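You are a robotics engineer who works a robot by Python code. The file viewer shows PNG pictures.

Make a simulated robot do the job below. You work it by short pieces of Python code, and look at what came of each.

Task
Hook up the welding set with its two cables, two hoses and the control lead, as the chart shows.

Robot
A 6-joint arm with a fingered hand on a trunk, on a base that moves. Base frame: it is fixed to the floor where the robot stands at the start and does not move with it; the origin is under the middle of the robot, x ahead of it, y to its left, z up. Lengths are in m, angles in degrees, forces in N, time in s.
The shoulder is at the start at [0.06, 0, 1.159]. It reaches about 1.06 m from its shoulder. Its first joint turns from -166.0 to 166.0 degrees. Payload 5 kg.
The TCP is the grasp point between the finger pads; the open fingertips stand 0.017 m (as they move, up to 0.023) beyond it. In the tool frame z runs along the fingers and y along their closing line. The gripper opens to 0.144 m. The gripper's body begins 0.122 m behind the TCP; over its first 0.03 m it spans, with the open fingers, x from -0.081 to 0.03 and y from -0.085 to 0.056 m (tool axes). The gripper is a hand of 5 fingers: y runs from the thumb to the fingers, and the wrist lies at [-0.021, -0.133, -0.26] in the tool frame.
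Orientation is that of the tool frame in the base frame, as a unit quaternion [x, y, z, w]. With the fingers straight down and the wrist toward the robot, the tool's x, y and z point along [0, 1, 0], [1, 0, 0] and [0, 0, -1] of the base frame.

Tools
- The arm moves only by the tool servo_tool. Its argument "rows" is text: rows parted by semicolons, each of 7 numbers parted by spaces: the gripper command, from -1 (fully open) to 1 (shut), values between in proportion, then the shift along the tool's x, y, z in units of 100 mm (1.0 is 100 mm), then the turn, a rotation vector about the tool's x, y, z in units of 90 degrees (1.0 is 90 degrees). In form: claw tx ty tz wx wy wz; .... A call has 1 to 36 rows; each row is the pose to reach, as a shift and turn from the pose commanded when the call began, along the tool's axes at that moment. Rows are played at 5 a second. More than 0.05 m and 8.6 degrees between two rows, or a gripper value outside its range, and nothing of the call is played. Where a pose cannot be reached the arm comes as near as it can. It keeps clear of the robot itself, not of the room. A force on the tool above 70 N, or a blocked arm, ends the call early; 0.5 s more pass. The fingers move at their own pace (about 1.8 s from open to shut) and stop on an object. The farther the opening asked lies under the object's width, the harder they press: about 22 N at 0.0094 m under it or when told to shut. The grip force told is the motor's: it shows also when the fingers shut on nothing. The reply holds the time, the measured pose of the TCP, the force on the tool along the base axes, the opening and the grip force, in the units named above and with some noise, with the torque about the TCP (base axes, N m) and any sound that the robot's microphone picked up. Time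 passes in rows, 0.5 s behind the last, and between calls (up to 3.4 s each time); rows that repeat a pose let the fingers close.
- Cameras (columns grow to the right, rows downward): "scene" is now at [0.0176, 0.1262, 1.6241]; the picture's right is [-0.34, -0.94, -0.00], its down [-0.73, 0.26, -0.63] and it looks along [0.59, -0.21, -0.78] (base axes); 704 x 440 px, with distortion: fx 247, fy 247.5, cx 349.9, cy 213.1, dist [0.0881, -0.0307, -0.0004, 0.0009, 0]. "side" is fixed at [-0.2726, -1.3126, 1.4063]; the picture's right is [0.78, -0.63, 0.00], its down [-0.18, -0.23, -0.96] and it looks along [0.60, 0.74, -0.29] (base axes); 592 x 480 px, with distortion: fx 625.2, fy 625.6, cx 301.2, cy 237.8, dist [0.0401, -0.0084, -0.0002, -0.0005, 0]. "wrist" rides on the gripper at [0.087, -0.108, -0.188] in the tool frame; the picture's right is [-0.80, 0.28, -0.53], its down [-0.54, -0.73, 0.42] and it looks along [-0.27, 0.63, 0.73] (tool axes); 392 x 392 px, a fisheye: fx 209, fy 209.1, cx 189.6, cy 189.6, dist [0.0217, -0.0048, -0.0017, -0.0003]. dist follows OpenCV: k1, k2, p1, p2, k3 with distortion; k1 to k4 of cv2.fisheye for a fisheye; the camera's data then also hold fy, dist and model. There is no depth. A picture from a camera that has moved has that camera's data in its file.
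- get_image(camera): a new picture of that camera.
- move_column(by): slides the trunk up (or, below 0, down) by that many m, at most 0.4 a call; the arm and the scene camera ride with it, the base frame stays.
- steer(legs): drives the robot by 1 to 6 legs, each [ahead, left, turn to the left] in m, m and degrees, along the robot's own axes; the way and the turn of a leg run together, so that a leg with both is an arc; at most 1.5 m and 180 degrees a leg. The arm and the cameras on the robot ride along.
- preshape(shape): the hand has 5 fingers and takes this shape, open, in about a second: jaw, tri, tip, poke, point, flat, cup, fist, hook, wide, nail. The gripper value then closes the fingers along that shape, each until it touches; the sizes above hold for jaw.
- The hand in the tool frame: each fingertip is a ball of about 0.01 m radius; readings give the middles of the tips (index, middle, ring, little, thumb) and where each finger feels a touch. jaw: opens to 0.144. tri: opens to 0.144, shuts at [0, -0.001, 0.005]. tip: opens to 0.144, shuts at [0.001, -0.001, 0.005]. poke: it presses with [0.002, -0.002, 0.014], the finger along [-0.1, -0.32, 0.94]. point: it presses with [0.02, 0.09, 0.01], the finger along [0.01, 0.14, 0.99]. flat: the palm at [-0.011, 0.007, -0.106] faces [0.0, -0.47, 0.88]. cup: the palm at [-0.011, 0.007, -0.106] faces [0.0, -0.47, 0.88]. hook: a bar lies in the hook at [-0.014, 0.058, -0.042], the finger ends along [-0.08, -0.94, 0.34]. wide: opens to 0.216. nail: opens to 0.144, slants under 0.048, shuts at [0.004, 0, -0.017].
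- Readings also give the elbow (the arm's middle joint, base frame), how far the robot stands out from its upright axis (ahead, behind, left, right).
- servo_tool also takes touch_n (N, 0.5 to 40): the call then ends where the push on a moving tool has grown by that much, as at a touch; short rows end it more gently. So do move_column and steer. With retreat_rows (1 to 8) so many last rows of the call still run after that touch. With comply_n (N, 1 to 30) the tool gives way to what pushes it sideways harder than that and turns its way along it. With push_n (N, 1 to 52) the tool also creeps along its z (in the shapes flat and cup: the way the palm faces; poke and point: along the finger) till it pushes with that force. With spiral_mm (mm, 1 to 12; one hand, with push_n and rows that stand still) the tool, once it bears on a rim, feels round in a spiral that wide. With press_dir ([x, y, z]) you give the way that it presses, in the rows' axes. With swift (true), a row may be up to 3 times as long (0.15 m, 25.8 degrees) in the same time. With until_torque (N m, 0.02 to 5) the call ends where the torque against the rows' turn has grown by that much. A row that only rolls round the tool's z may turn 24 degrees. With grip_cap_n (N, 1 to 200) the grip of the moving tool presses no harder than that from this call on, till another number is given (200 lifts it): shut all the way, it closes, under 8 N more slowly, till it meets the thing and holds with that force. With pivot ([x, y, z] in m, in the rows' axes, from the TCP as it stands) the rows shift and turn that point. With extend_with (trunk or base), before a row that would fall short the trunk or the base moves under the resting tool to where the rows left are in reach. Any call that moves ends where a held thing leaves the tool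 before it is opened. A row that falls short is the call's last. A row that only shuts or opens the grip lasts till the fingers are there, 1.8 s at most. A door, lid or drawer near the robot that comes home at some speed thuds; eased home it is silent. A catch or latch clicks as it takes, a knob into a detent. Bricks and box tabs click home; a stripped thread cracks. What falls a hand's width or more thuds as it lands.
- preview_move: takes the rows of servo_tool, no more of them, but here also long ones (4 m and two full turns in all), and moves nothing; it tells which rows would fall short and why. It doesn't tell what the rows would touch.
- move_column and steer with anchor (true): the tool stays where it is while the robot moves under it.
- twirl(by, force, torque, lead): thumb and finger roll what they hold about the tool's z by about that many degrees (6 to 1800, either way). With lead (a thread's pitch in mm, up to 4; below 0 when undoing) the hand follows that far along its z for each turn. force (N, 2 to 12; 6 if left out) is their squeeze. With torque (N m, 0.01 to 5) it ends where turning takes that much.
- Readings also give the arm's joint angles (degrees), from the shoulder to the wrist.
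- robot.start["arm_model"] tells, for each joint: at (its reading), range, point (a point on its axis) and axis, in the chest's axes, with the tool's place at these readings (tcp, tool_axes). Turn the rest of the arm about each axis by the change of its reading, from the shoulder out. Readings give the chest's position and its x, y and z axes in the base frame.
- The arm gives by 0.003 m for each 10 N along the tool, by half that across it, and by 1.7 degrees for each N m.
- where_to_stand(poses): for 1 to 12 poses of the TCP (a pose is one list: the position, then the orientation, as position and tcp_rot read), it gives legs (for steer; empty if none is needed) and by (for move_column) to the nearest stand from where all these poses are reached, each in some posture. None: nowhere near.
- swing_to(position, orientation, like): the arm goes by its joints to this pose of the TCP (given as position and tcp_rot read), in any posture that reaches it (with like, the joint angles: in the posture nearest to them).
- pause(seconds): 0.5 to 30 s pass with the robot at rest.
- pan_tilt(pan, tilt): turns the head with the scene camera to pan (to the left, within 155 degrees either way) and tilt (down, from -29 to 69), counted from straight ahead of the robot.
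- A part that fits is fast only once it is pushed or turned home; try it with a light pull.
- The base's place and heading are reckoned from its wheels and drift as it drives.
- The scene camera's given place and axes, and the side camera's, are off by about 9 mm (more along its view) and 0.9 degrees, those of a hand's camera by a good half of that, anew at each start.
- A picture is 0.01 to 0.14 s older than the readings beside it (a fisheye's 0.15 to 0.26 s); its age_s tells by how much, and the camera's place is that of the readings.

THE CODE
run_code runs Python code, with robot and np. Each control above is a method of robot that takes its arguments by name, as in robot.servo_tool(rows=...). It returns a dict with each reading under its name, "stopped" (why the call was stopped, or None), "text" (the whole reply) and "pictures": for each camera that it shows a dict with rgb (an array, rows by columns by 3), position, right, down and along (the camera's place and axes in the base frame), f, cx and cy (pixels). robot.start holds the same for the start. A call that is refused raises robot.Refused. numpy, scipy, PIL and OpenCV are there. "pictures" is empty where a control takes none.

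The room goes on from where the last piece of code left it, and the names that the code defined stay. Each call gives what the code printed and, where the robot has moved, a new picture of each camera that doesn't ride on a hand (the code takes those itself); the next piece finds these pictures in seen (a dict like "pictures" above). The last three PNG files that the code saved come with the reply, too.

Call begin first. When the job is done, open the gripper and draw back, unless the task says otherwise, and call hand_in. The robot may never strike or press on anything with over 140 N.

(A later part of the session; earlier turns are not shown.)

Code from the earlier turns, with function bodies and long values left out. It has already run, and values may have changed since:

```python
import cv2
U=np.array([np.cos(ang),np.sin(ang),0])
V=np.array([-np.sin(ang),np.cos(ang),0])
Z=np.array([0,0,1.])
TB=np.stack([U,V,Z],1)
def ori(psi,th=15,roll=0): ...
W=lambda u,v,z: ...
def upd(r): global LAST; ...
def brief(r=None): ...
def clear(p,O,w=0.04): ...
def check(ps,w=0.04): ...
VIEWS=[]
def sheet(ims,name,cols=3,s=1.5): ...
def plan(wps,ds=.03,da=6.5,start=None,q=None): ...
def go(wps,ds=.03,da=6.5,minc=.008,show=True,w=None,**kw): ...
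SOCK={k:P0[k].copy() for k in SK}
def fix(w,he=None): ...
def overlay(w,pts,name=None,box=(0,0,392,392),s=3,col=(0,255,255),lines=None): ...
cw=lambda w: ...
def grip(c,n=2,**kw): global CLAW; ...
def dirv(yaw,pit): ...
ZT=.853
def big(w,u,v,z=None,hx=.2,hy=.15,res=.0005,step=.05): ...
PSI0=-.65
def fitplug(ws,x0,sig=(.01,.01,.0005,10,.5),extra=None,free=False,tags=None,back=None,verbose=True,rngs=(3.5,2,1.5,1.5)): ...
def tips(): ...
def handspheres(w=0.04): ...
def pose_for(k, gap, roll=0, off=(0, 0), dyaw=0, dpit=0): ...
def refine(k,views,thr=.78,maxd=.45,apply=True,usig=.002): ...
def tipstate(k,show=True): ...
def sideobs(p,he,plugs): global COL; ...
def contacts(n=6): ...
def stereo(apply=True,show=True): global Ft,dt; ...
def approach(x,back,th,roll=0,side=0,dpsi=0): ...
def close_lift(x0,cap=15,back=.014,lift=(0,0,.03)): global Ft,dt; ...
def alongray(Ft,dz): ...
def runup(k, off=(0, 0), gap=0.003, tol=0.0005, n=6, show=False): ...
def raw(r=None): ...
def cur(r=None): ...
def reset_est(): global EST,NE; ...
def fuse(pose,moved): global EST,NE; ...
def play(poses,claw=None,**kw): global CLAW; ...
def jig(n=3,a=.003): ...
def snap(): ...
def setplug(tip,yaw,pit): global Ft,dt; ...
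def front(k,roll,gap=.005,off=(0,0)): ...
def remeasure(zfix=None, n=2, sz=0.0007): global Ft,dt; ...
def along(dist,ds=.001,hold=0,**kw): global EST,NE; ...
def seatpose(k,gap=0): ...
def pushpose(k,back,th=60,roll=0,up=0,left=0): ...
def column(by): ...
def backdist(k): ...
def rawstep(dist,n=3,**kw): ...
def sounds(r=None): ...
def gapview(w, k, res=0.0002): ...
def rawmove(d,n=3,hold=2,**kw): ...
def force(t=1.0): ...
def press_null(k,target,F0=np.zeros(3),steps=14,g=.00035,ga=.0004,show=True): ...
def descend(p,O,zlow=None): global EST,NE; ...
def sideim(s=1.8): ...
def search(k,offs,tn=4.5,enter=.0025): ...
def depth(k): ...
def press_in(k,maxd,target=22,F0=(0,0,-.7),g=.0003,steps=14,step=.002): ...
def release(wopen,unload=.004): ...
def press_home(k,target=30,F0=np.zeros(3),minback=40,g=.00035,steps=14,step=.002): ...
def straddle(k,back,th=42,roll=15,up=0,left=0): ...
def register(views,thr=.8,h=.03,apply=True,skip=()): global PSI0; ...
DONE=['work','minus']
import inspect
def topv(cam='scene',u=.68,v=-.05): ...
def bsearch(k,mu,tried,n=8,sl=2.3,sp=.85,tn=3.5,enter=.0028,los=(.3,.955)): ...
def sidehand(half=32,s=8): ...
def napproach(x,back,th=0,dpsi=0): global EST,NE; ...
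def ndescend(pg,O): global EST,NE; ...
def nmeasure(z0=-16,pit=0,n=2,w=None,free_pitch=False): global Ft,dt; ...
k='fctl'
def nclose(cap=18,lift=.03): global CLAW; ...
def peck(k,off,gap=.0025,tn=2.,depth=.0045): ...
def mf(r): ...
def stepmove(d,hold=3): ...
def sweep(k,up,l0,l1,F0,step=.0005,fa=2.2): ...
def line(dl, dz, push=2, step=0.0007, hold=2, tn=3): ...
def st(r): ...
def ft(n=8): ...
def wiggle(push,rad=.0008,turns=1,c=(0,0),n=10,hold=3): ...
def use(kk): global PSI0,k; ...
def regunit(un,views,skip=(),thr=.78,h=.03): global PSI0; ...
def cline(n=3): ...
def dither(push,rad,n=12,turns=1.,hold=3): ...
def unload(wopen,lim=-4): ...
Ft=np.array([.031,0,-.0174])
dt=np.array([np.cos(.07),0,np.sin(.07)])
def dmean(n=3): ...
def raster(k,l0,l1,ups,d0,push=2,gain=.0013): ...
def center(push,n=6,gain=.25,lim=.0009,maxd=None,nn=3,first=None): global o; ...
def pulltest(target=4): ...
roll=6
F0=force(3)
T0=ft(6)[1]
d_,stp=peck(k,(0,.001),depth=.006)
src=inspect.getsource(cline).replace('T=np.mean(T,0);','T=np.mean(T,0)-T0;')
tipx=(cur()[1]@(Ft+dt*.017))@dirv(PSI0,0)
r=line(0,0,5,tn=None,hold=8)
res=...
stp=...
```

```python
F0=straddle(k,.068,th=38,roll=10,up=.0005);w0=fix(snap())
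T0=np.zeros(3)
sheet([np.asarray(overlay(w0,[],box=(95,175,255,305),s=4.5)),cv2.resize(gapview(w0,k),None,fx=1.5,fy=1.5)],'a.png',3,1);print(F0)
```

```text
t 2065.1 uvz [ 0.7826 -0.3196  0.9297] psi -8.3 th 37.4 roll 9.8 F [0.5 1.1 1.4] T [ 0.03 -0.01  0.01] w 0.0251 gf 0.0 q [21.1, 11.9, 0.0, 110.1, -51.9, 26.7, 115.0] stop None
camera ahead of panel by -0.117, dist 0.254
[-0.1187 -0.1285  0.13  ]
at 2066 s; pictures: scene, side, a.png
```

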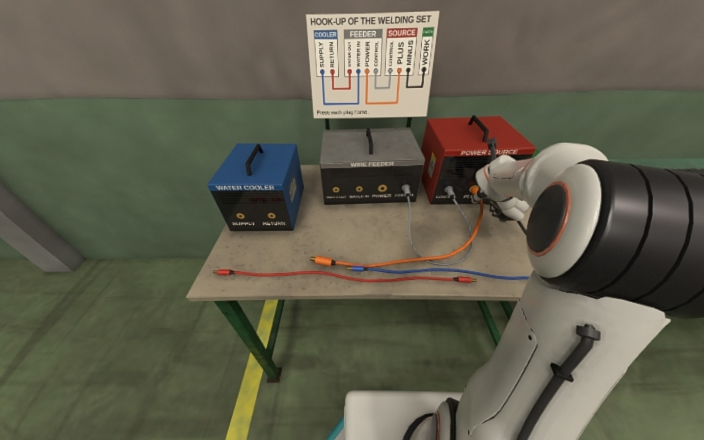

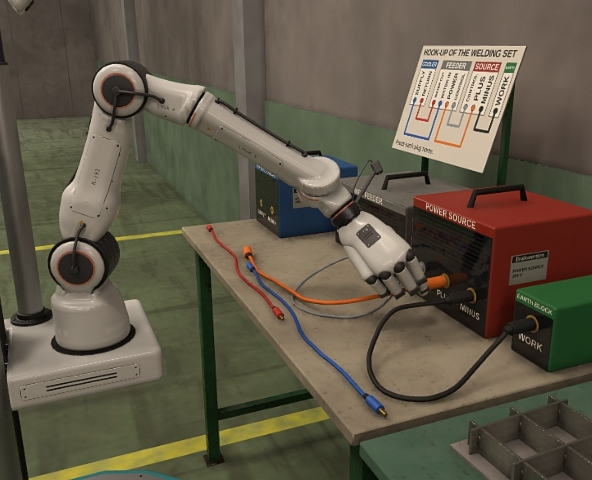

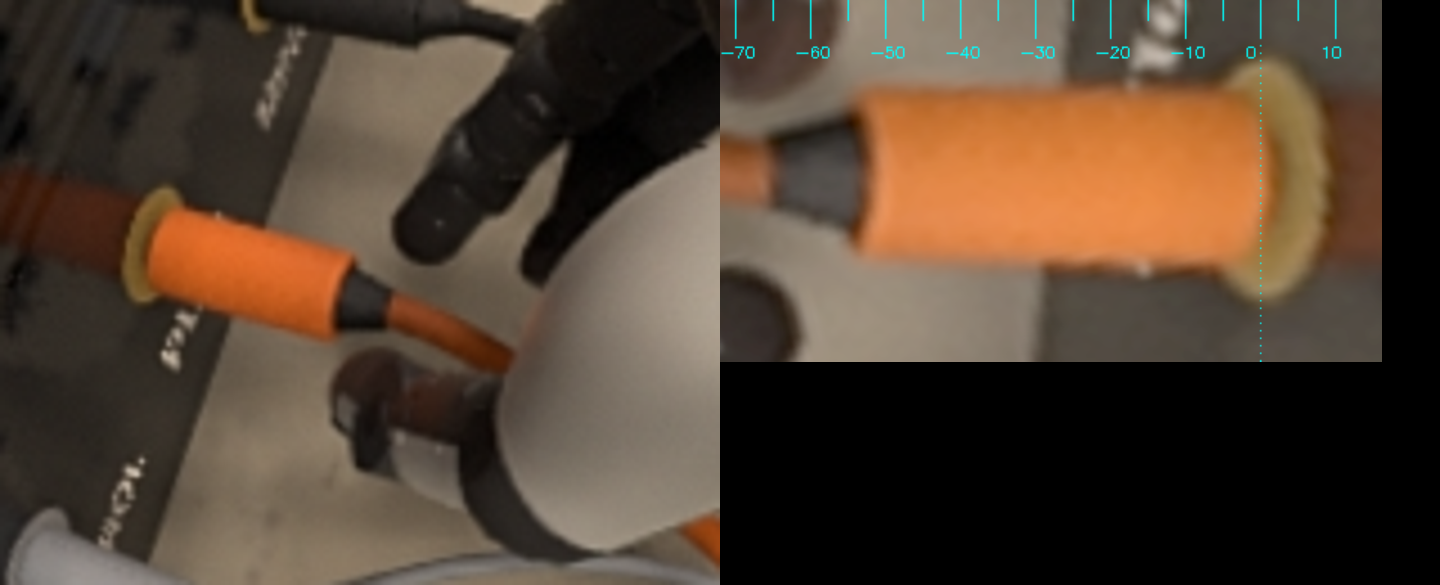

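```python
F0,T0=ft(8);print(F0,T0)
grip(1,3,grip_cap_n=16);reset_est();brief();tips();o=np.zeros(2)
for push,n_ in ((6,1),(12,2),(17,2),(20,3),(22,3)):
    res=center(push,n_,gain=.22,lim=.001,maxd=-.052)
    if res: break
print(res);w2=fix(snap());sheet([np.asarray(overlay(w2,[],box=(95,175,255,305),s=4.5)),cv2.resize(gapview(w2,k),None,fx=1.5,fy=1.5)],'a.png',3,1)
```

```text
[-0.0345  0.1045  0.0775] [-0.0004  0.0012 -0.0037]
t 2071.4 uvz [ 0.782  -0.321   0.9302] psi -8.5 th 37.4 roll 9.9 F [-1.5 -0.5  0.9] T [-0.02 -0.04 -0.03] w 0.0 gf 4.4 q [21.2, 11.8, 0.0, 110.3, -51.8, 26.8, 114.9] stop None
   >> touch: [[0.0017, 0.0031, 0.0107], -, -, -, [0.0033, -0.0069, 0.01]]
   tips [[0.0016, 0.0113, 0.0069], [-0.0114, -0.0056, -0.0737], [-0.0004, -0.0154, 0.0052]]
6 [-0. -0.] []  tcp-S [-72.2  -1.5   3.9] F [-6.3 -1.2  1.6] line at socket: left 11.3 up -18.5 touch [[2.0, 3.0, 11.0], [2.0, -7.0, 10.0]] []
12 [-1.  1.] []  tcp-S [-71.8  -1.9   2.9] F [-11.3   0.1   1.4] line at socket: left -0.5 up -9.1 touch [[2.0, 2.0, 11.0], [2.0, -7.0, 9.0]] []
12 [0.1 1. ] []  tcp-S [-70.3  -2.9   3.4] F [-11.4  -0.1   1.9] line at socket: left -0.1 up -14.5 touch [[2.0, 3.0, 11.0], [0.0, -7.0, 9.0]] []
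17 [0. 1.] []  tcp-S [-65.6  -2.5   5.9] F [-14.9   0.    2.3] line at socket: left -3.2 up -10.8 touch [[1.0, 4.0, 11.0], [-4.0, -7.0, 8.0]] []
17 [0.7 1. ] []  tcp-S [-64.1  -2.7   6.5] F [-16.6   0.1   2.7] line at socket: left -5.6 up -12.8 touch [[2.0, 5.0, 12.0], [-7.0, -7.0, 8.0]] []
20 [1. 1.] []  tcp-S [-62.8  -2.5   7.7] F [-20.5  -1.8   2.1] line at socket: left -0.7 up -4.3 touch [[4.0, 7.0, 12.0], [-3.0, -6.0, 8.0]] []
20 [0.2 0.9] ['heard: snap']  tcp-S [-60.4  -2.1   7.8] F [-18.4  -2.1   1.2] line at socket: left -0.2 up -3.1 touch [[3.0, 7.0, 13.0], [-4.0, -6.0, 8.0]] []
snap
camera ahead of panel by -0.102, dist 0.252
at 2096 s; pictures: scene, side, a.png
```

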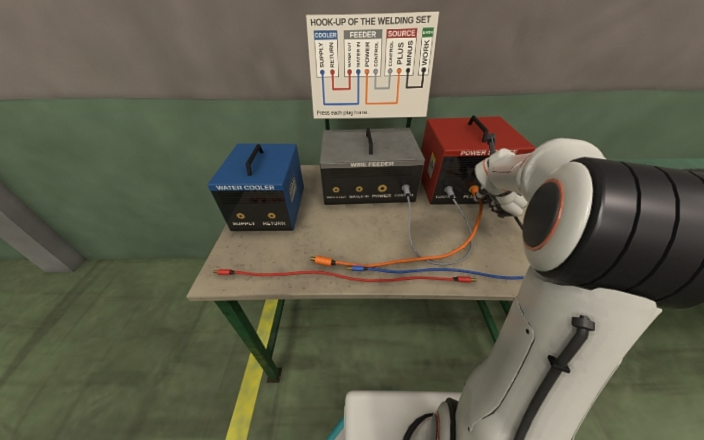

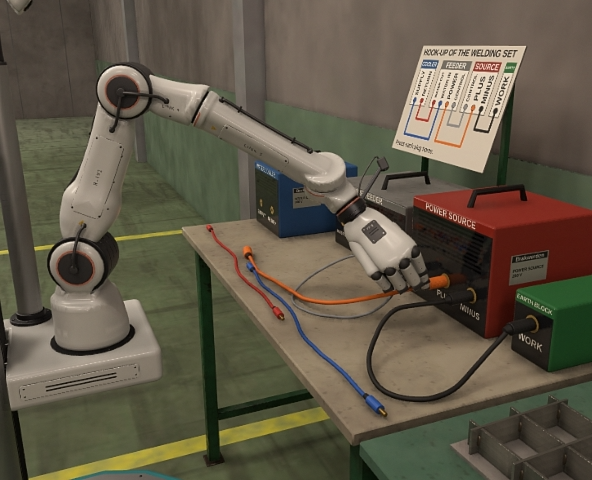

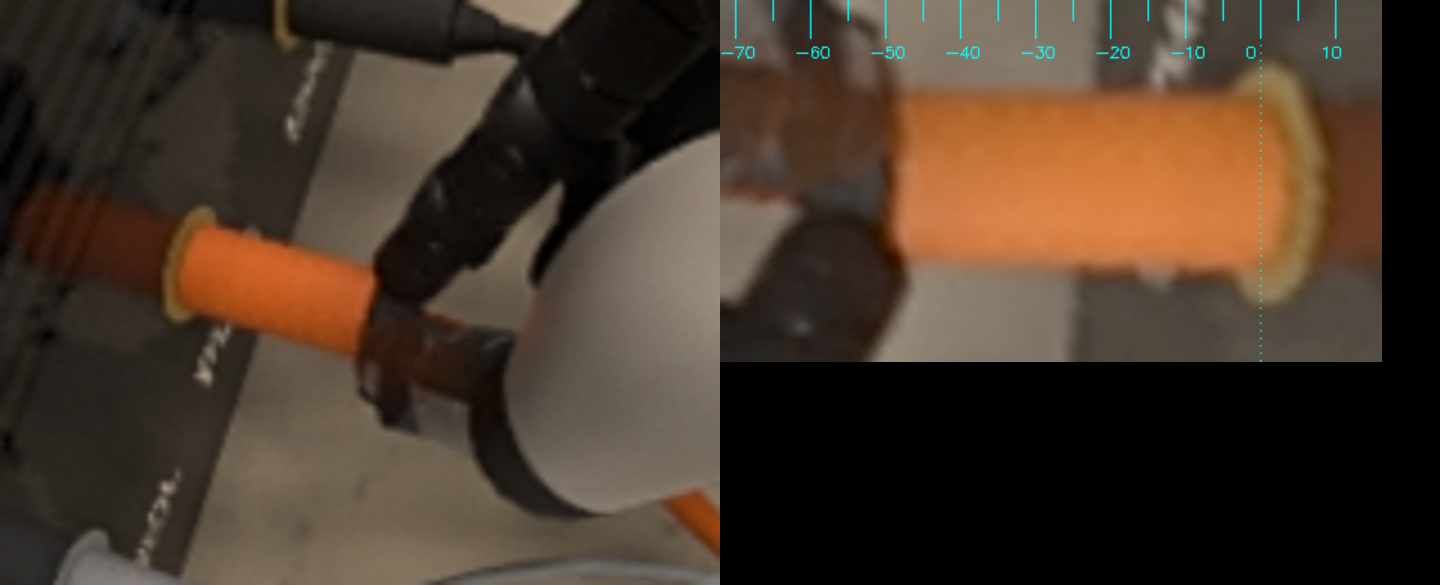

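```python
unload(.03,lim=-4);DONE.append('plus')
go([(W(.70,-.28,1.0),ori(0,15,5))],ds=.015,da=4,show=False);jig(1);w0=fix(snap());g1=gapview(w0,k)
upd(robot.preshape(shape='tri'));grip(cw(.032),2)
go([(W(.60,-.12,1.05),ori(0,5))],ds=.025,da=5,show=False);jig(2);w1=fix(snap())
go([(W(.58,.12,1.05),ori(45,5))],ds=.025,da=5,show=False);jig(2);w2=fix(snap())
go([(W(.58,.16,1.0),ori(85,4))],ds=.025,da=5,show=False);jig(2);w3=fix(snap())
sheet([big(w1,.66,-.1,hx=.3,hy=.2,res=.0007),big(w3,.66,.22,hx=.3,hy=.2,res=.0007),np.asarray(sideim(2)),g1],'a.png',2,1)
```

```text
t 2106.3 uvz [ 0.7426 -0.3249  0.9741] psi -8.2 th 37.2 roll 9.9 F [0.2 0.5 0. ] T [ 0.03 -0.01  0.02] w 0.031 gf 0.0 q [23.8, 3.6, 0.0, 113.6, -42.5, 29.3, 101.8] stop None
camera ahead of panel by -0.119, dist 0.329
at 2126 s; pictures: scene, side, a.png
```

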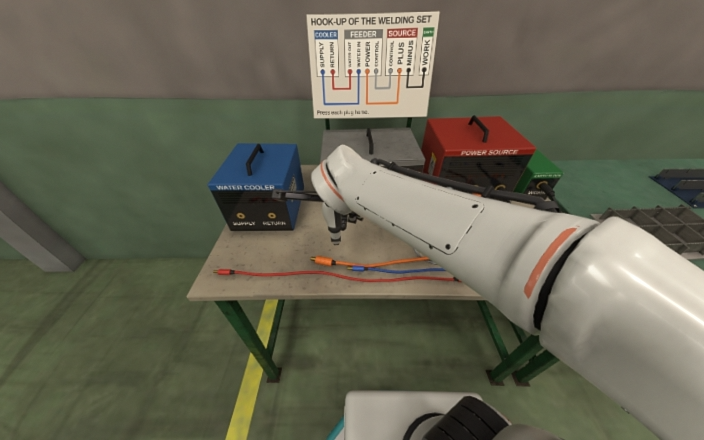

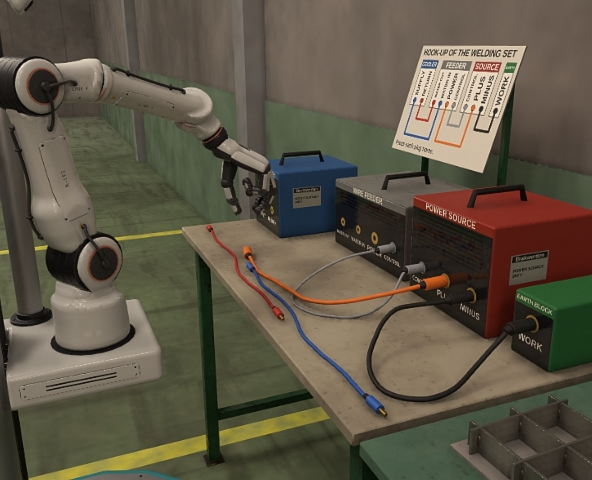

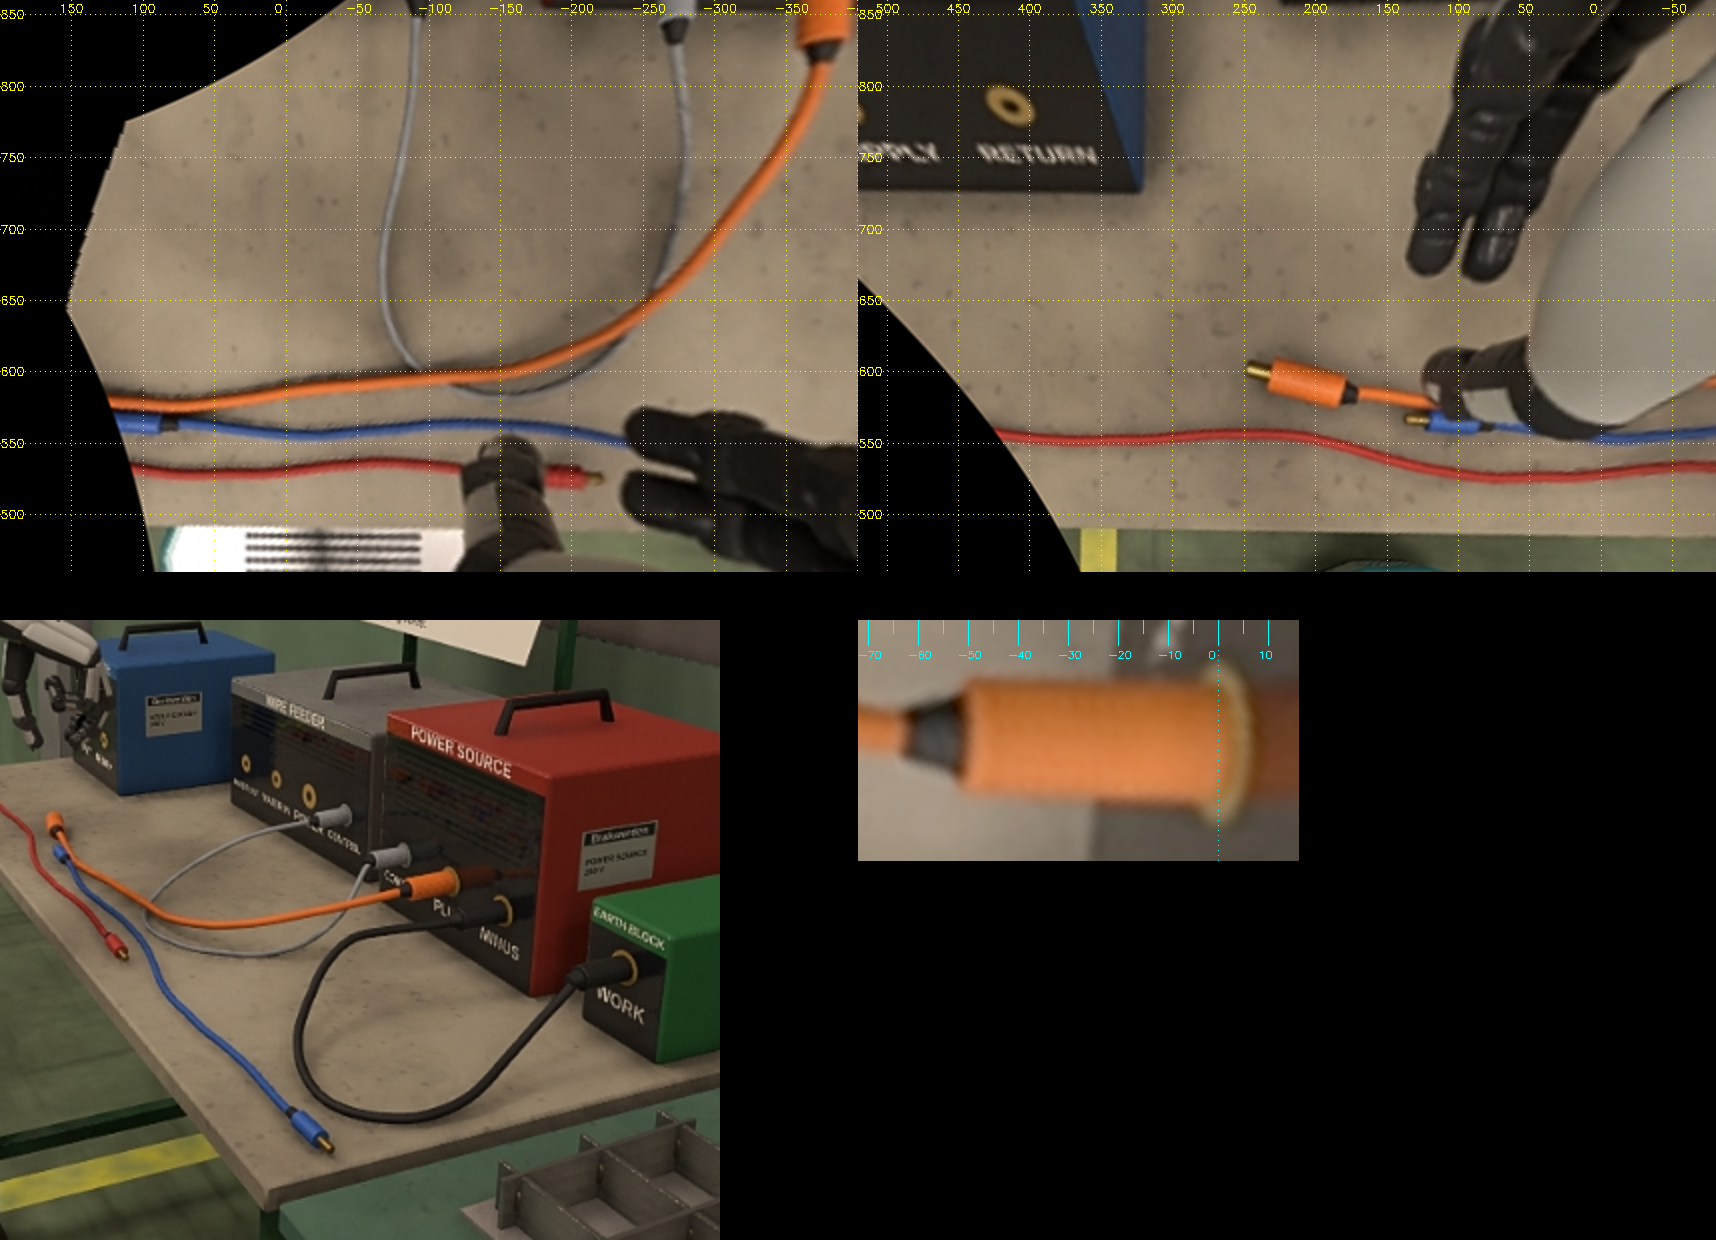

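```python
COL='orange';xo=fitplug([w3,w2],[.597,.231,ZT+.0115,77,0],back=None,rngs=(5,3.5,2,1.5,1.5))
grip(cw(.0305),2)
O=ori(xo[3],4);pg=xo[:3]-dirv(xo[3],0)@TB*.032
go([(W(pg[0],pg[1],.915),O)],ds=.02,show=False);jig(2);w4=fix(snap());xo=fitplug([w4],xo,back=.03,rngs=(4,3,2,1.5,1.5))
O=approach(xo,.032,4,side=.001)
ims=close_lift(xo,cap=18,lift=(0,0,.03));contacts(2)
use('power')
for rl in (-5,0,5,10,15,22): print(rl,clear(*pose_for(k,-.017,rl),.021))
sheet([np.asarray(i) for i in ims]+[np.asarray(sideim(1.5))],'a.png',3,1)
```

```text
plug orange [ 0.5974  0.2319  0.8643 75.7085 -0.0063] n [78, 78] cost 12.1 
plug orange [ 0.598   0.2302  0.8643 74.839  -0.0603] n [58] cost 5.4 
clear ((0.1419, 'cool', 10), 0.0005)
t 2137.7 uvz [0.5912 0.1982 0.8683] psi 74.9 th 3.9 roll 0.2 F [-0.2  0.6  0. ] T [-0.02 -0.01  0.01] w 0.0295 gf 0.1 q [-39.6, -2.4, 0.0, 129.5, -60.1, 43.1, 80.4] stop stopped in row 13: the force on the tool changed by as much as was asked; the commanded pose now lies on the row's line, as far along as the tool got
   >> stopped in row 13: the force on the tool changed by as much as was asked; the commanded pose now lies on the row's line, as far along as the tool got
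t 2139.4 uvz [0.5913 0.1983 0.8683] psi 74.8 th 4.0 roll 0.1 F [ 0.1 -0.3  0.2] T [0.   0.   0.01] w 0.0201 gf 17.7 q [-39.7, -2.4, 0.0, 129.6, -60.2, 43.1, 80.6] stop None
   >> touch: [[0.0119, 0.0112, 0.0054], [-0.0132, 0.0126, 0.0049], -, -, [0.0004, -0.0118, 0.0048]]
   tips [[0.0121, 0.0192, 0.0065], [-0.0131, 0.0195, 0.0049], [-0.0002, -0.0199, 0.004]]
plug orange [ 0.5993  0.231   0.8646 73.2932 -0.0714] n [42] cost 9.2 
   in hand  F mm [32.8  0.1  6. ] yaw(y) 1.6 pitch(z) 4.1 axis at x=0 [ 0.  -0.8  3.7]
t 2141.4 uvz [0.59   0.1989 0.8981] psi 74.8 th 4.0 roll 0.1 F [-0.1 -0.4 -0.7] T [ 0.03 -0.    0.  ] w 0.02 gf 18.2 q [-39.7, -5.2, 0.0, 127.7, -57.1, 46.9, 74.3] stop None
   >> touch: [[0.0121, 0.0125, 0.0046], [-0.0133, 0.012, 0.0052], -, -, [0.0004, -0.0121, 0.0045]]
   tips [[0.0121, 0.0192, 0.0065], [-0.0131, 0.0195, 0.0049], [-0.0002, -0.0199, 0.004]]
   in hand  F mm [32.3  0.   6.6] yaw(y) 1.5 pitch(z) 4.9 axis at x=0 [ 0.  -0.9  3.8]
   contacts [[11.3, 12.1, 4.8], [-13.0, 12.1, 5.2], [-0.8, -12.2, 3.7]] tips [[12.1, 19.2, 6.5], [-12.5, 20.0, 4.6], [-1.4, -20.3, 4.0]] w 20.0
-5 ((0.0045, 'feed', 10), 0.057)
0 ((0.0043, 'feed', 10), 0.0587)
5 ((0.0041, 'feed', 10), 0.0569)
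10 ((0.0038, 'feed', 10), 0.055)
15 ((0.0036, 'feed', 10), 0.0532)
22 ((0.0034, 'feed', 10), 0.0507)
at 2143 s; pictures: scene, side, a.png
```

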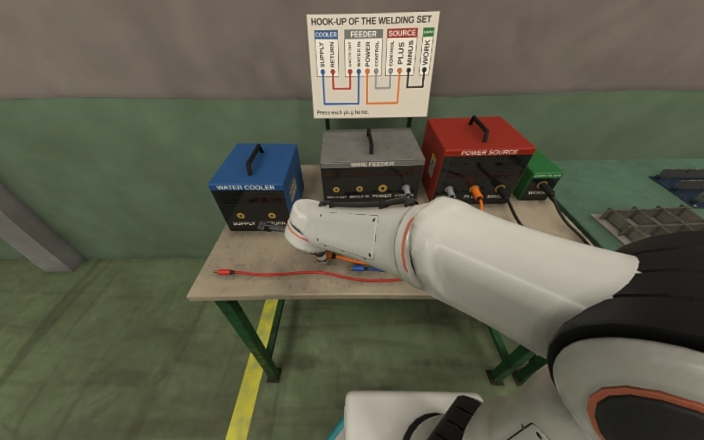

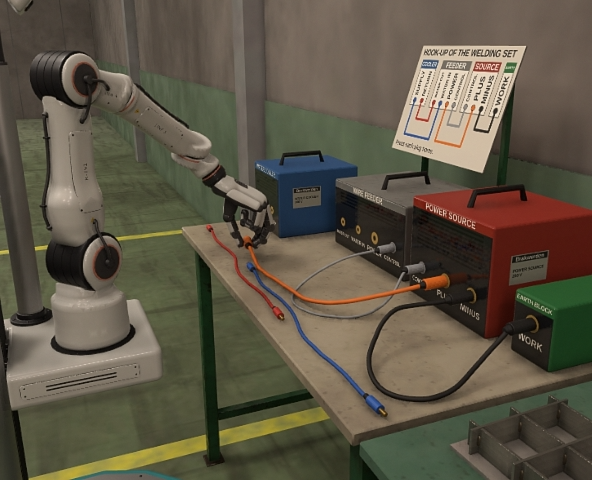

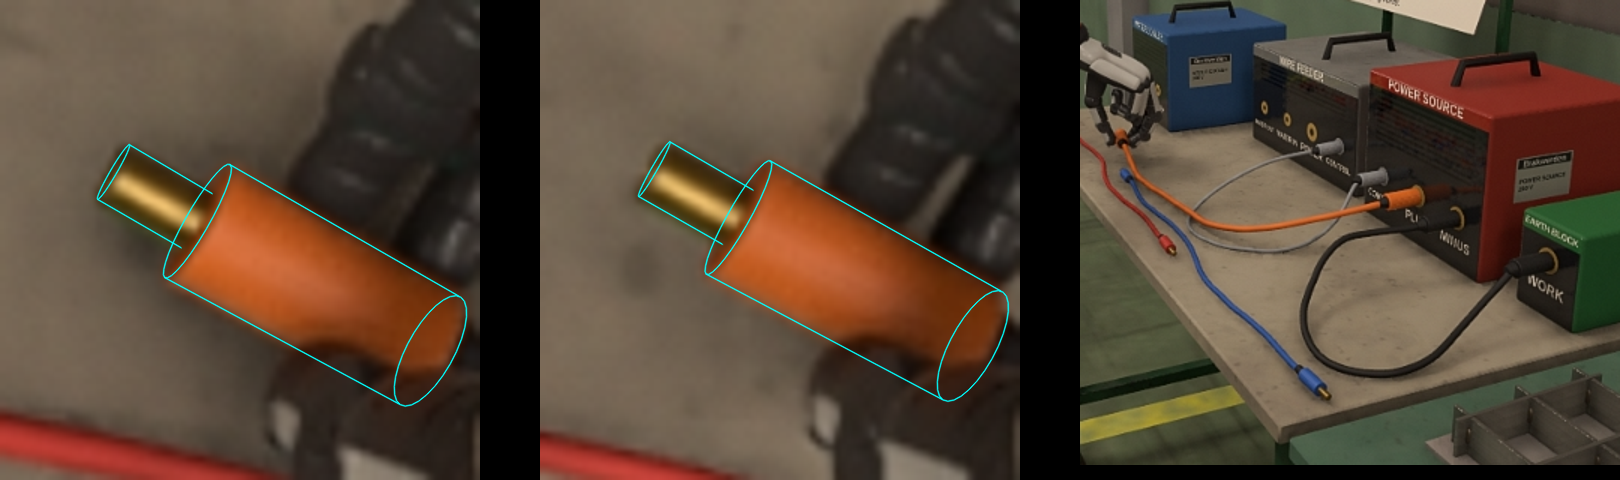

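```python
roll=4;n1=len(VIEWS)
go([(W(.63,.19,.93),ori(55,4)),(W(.68,.14,.95),ori(25,4))],ds=.01,da=4,show=False);jig(2);snap()
go([(W(.715,.07,.95),ori(8,4))],ds=.01,da=4,show=False);jig(2);snap();s1=np.asarray(sideim(1.4))
for gap,rl in ((.11,15),(.10,-6),(.095,roll),(.085,roll)):
    go([pose_for(k,gap,rl)],ds=.008,da=3,show=False);jig(2);w=fix(snap())
i3=remeasure((3.3,4.3));ims=refine(k,range(n1,len(VIEWS)),zsig=.0012);contacts(2)
sheet([np.asarray(i3),np.asarray(overlay(w,[],s=1.25)),s1,np.asarray(sideim(1.4))]+[cv2.resize(i,None,fx=3,fy=3) for i in ims[:4]],'a.png',4,.98)
```

```text
in hand tip [49.2 -1.3  7. ] F mm [32.2 -1.   5.7] yaw(y) -0.8 pitch(z) 4.3 axis at x=0 [ 0.  -0.6  3.3]
refine power [255, 256, 257, 258, 259, 260, 261, 262] shift [ 0.9 -1.8 -0.2] sd [0.3 0.4 0.8] res [ 0.3  0.3  0.   0.1 -0.1 -0.1  0.3 -0.5 -0.  -0.  -0.1  0.1 -0.1  0.1 -0.1  0.1]
    [0.8701 0.0035 0.9233]
   contacts [[11.5, 10.5, 4.9], [-13.2, 12.6, 5.4], [0.4, -12.7, 4.0]] tips [[11.7, 17.6, 5.0], [-12.8, 18.6, 4.7], [0.0, -20.0, 3.8]] w 20.8
at 2170 s; pictures: scene, side, a.png
```

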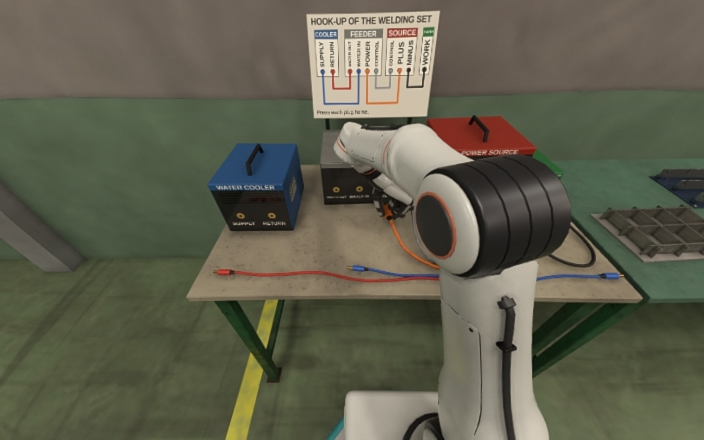

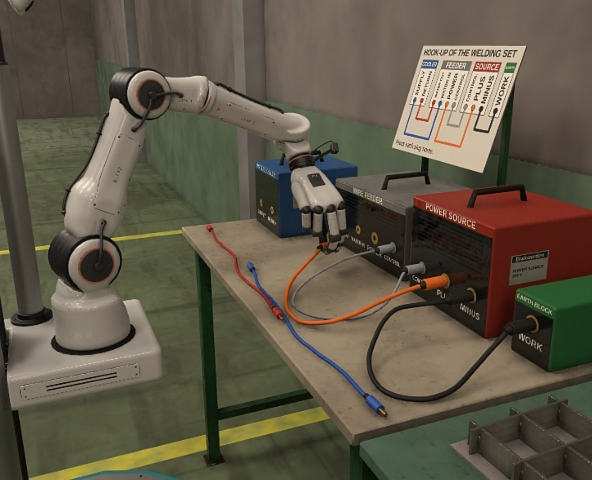

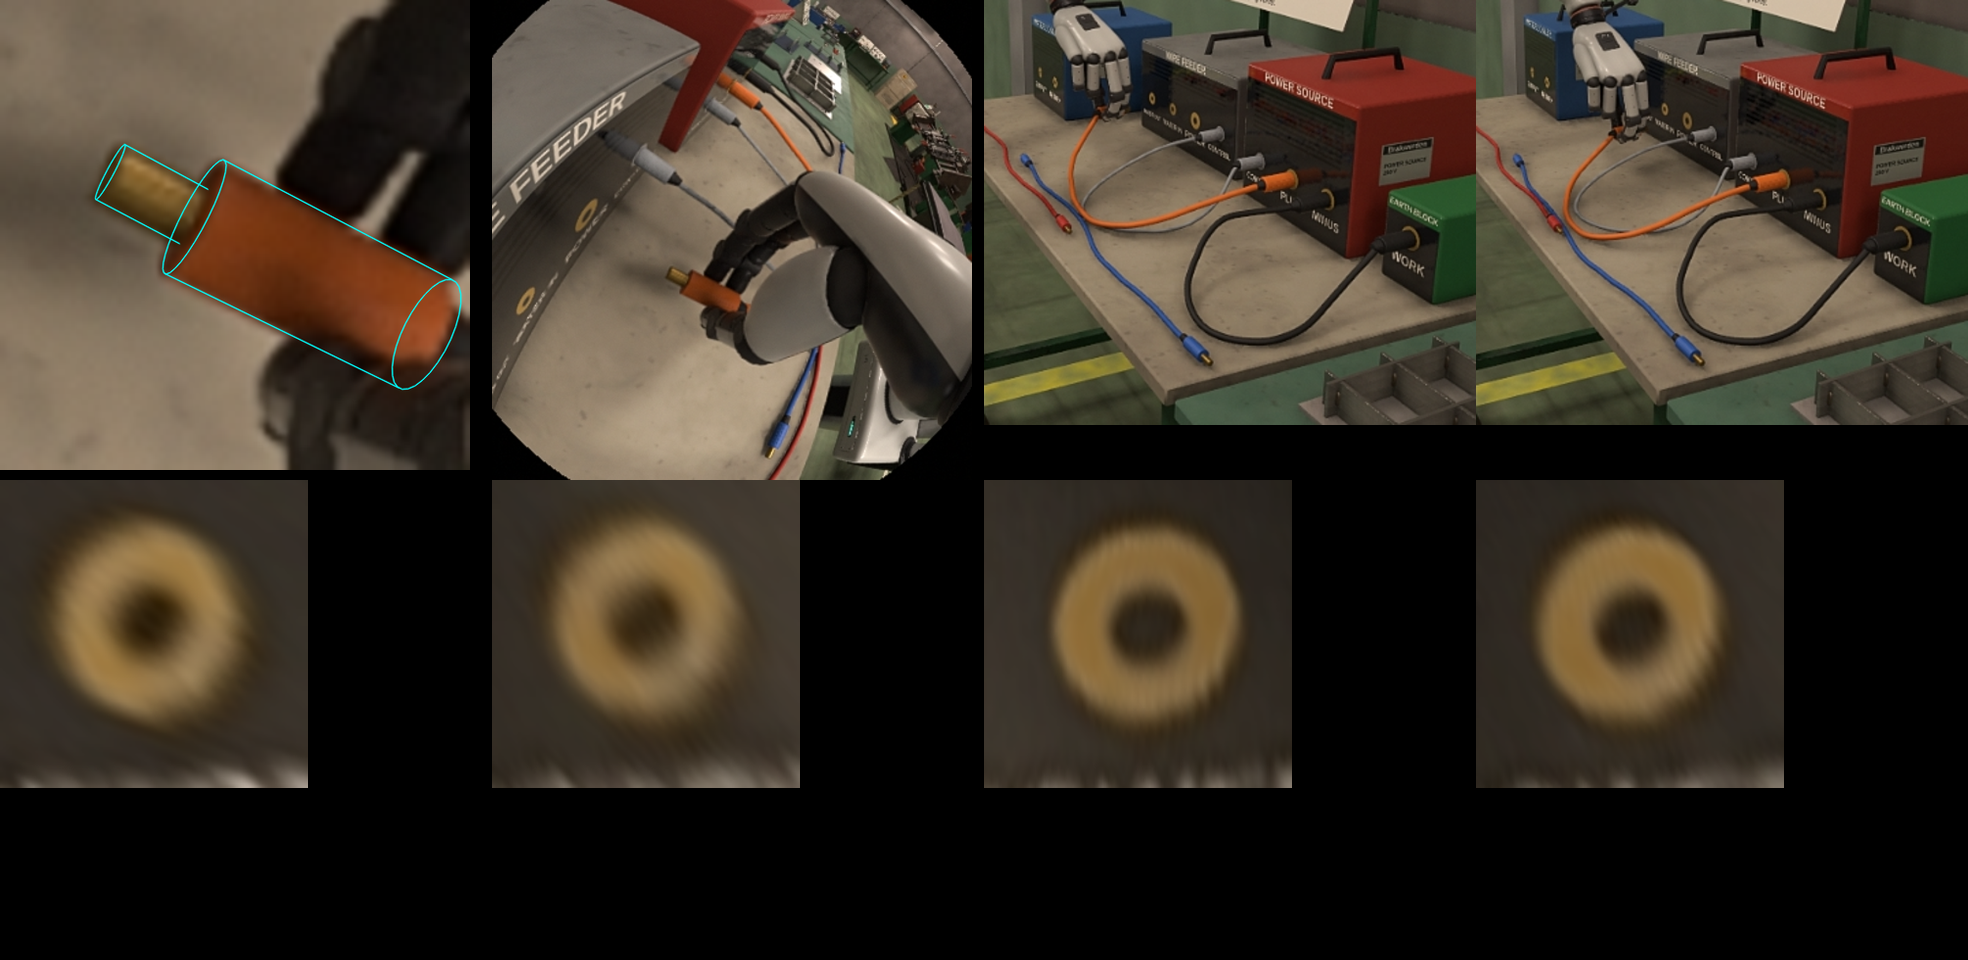

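```python
front(k,roll,.005,(0,.001));F0,T0=ft(8);print(F0,T0)
d_,stp=peck(k,(0,.001),depth=.006)
at=None
if stp and d_<.0015:
    line(.0025,0,2,tn=None);at=raster(k,2.5,-2.5,[1.,2.,0.,3.,-1.],d0=d_);print(at)
brief()
```

```text
tip depth -4.9 left -0.2 up 0.9 mm  yaw -0.0 pitch -0.0
[-0.2827  0.2273 -0.8125] [0.0076 0.014  0.    ]
peck [0. 1.] -> depth -1.5 (left -0.0 up 1.2) F [-1.9  0.3 -0.8] it 0 stop w 0.0209 []
  line up 1.0 to -2.5: tip [-0.3 -2.   1.6] F [-1.2  0.8  0.5] w 0.02 
  line up 2.0 to 2.5: tip [0.8 2.4 2.2] F [-0.3  0.2  0.6] w 0.0197 
[2.5, 2.0]
t 2191.3 uvz [0.8212 0.0038 0.929 ] psi 0.4 th 4.0 roll 3.9 F [-0.6  0.4 -0.2] T [-0.01 -0.03  0.01] w 0.0197 gf 18.1 q [-14.9, 34.0, 0.0, 70.2, -63.5, 98.9, 81.3] stop None
   >> touch: [[0.0132, 0.0114, 0.0052], [-0.0126, 0.0114, 0.0051], -, -, [0.0009, -0.0121, 0.004]]
at 2191 s; pictures: scene, side
```

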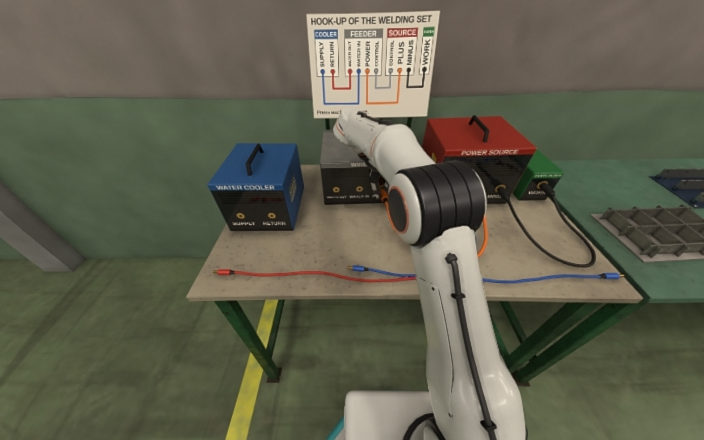

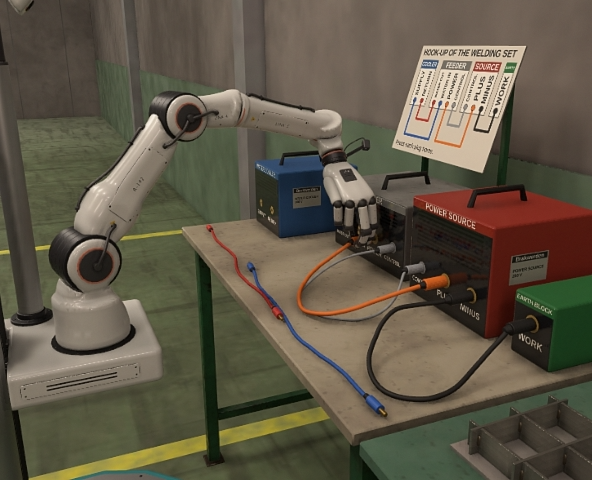

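```python
tipx=(cur()[1]@(Ft+dt*.017))@dirv(PSI0,0)
r=line(0,0,3,tn=None,hold=8);st(r)
for push in (3,4,5):
    F=force(1.5)-F0
    r=line(float(np.clip(F[1]*.0006,-.001,.001)),float(np.clip(F[2]*.0006,-.001,.001)),push,step=.0005,tn=None,hold=7);print(push,np.round(F,1),end='');st(r)
o,F,s2=cline(4)
```

```text
tip [3.9 1.  3.7] F [-1.3 -0.   0.1] T [ 0.01  0.01 -0.04] w 0.0197  []
3 [-2.4 -0.4  0.9]  tip [3.6 2.7 2.8] F [-2.5 -0.8 -0.4] T [ 0.01 -0.02 -0.04] w 0.0197  []
4 [-3.2 -1.1  0.5]  tip [3.8 2.8 2.9] F [-3.6 -0.5 -0.6] T [ 0.01 -0.01 -0.04] w 0.0202  []
5 [-3.6 -0.4  0.1]  tip [4.8 2.  2.3] F [-4.2 -0.5 -0.6] T [-0.03  0.02 -0.05] w 0.0203  []
  tcp-S [-44.8  -0.    5.9] F [-4.1 -0.4  0.1] line at socket: left 0.2 up 8.8 touch [[12.0, 11.0, 4.0], [-13.0, 11.0, 5.0], [-1.0, -12.0, 4.0]] []
at 2206 s; pictures: scene, side
```

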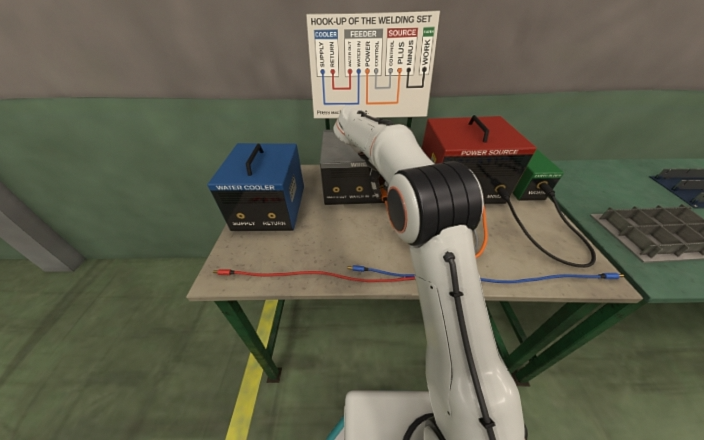

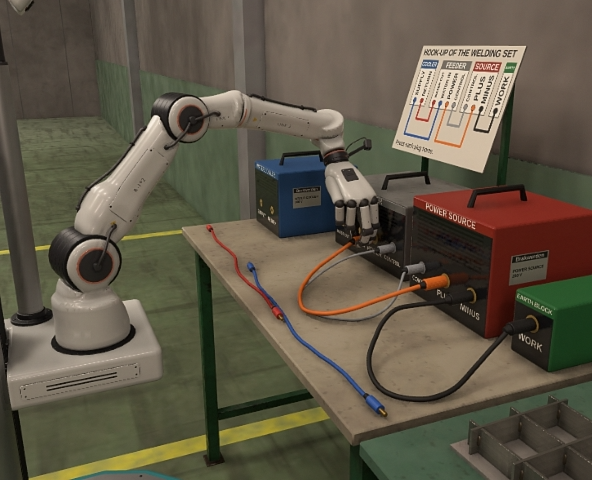

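```python
SOCK[k]=SOCK[k]+Z*.0018+V*.0012;o=np.array([-.001,.006])
for push in (7,10):
    res=center(push,3,gain=.15,lim=.0007,maxd=-tipx+.0115)
    if res: break
print(res,tipstate(k));brief()
```

```text
7 [ 0.2 -0.7] []  tcp-S [-42.2  -1.8   4.4] F [-4.  -0.1 -0.1] line at socket: left 7.4 up 10.6 touch [[13.0, 11.0, 5.0], [-13.0, 12.0, 5.0], [0.0, -11.0, 4.0]] []
7 [-0.7 -0.7] []  tcp-S [-39.9  -1.6   3.6] F [-4.6 -0.1  1. ] line at socket: left 2.4 up -0.1 touch [[13.0, 11.0, 4.0], [-12.0, 11.0, 5.0], [-0.0, -12.0, 4.0]] []
7 [-0.4  0. ] []  tcp-S [-38.8  -2.9   4.1] F [-6.7  0.8  1.6] line at socket: left -5.7 up 3.5 touch [[12.0, 11.0, 5.0], [-13.0, 11.0, 6.0], [0.0, -13.0, 4.0]] []
10 [ 0.7 -0.5] []  tcp-S [-39.1  -1.9   4.3] F [-8.6 -0.4  1.8] line at socket: left 1.2 up -0.4 touch [[12.0, 11.0, 5.0], [-14.0, 11.0, 6.0], [0.0, -12.0, 4.0]] []
10 [-0.2  0.1] []  tcp-S [-39.   -1.7   4.4] F [-8.4 -0.   1.5] line at socket: left -0.9 up 3.1 touch [[11.0, 11.0, 5.0], [-13.0, 11.0, 6.0], [0.0, -12.0, 4.0]] []
10 [ 0.1 -0.5] []  tcp-S [-38.9  -1.7   3.9] F [-8.5 -0.2  3.3] line at socket: left 0.2 up -8.5 touch [[12.0, 11.0, 5.0], [-14.0, 11.0, 6.0], [0.0, -12.0, 4.0]] []
   tip depth 10.7 left 0.1 up 0.6 mm  yaw -0.0 pitch -0.1
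None [0.0107 0.0001 0.0006]
t 2226.2 uvz [0.8312 0.003  0.929 ] psi 0.4 th 4.3 roll 4.1 F [-8.8 -0.1  2.3] T [-0.01  0.02 -0.01] w 0.0196 gf 17.3 q [-14.7, 36.0, 0.0, 67.2, -63.8, 99.7, 80.4] stop None
   >> touch: [[0.0122, 0.0114, 0.0049], [-0.0136, 0.0109, 0.0055], -, -, [0.0, -0.0124, 0.0041]]
at 2226 s; pictures: scene, side
```

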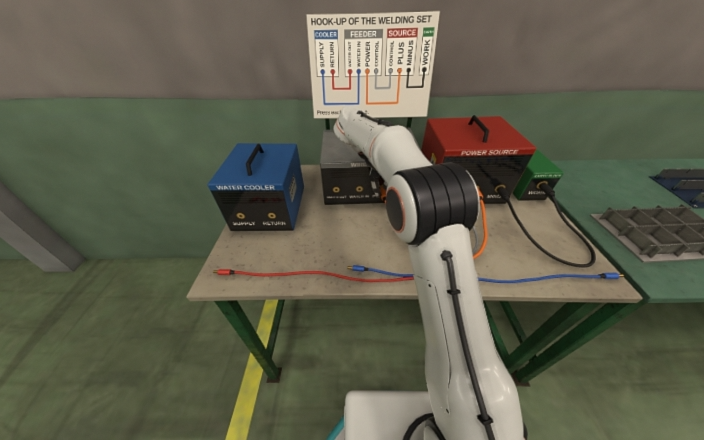

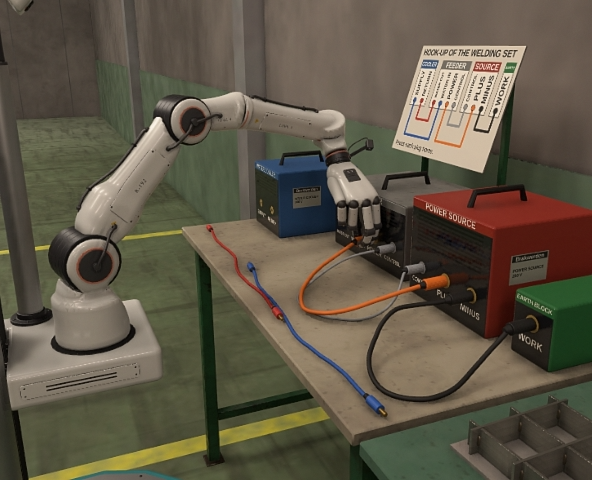

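```python
r=line(0,.0012,9,step=.0005,tn=None,hold=6);st(r)
unload(.034,lim=-3)
upd(robot.preshape(shape='tip'));grip(cw(.028),2,grip_cap_n=16)
F0=straddle(k,.068,th=38,roll=12,up=.0015);w0=fix(snap())
sheet([np.asarray(overlay(w0,[],box=(95,175,255,305),s=4.5)),cv2.resize(gapview(w0,k),None,fx=1.5,fy=1.5)],'a.png',3,1);print(F0)
```

```text
tip [10.7  0.2  1. ] F [-8.7 -0.2  1.2] T [0.   0.   0.01] w 0.0197  []
t 2236.0 uvz [ 0.8082 -0.0006  0.9802] psi 0.4 th 4.4 roll 4.1 F [1.1 0.  0. ] T [ 0.   -0.04 -0.04] w 0.0331 gf 0.1 q [-14.9, 30.1, 0.0, 69.2, -65.7, 104.1, 76.5] stop None
t 2250.7 uvz [ 0.7988 -0.      0.9301] psi -7.5 th 36.8 roll 11.9 F [-0.3 -0.1  0.1] T [ 0.   -0.04 -0.01] w 0.0259 gf 0.1 q [-16.1, 10.8, 0.0, 110.8, -65.9, 53.1, 140.0] stop None
camera ahead of panel by -0.116, dist 0.254
[-0.0068 -0.0124  0.15  ]
at 2251 s; pictures: scene, side, a.png
```

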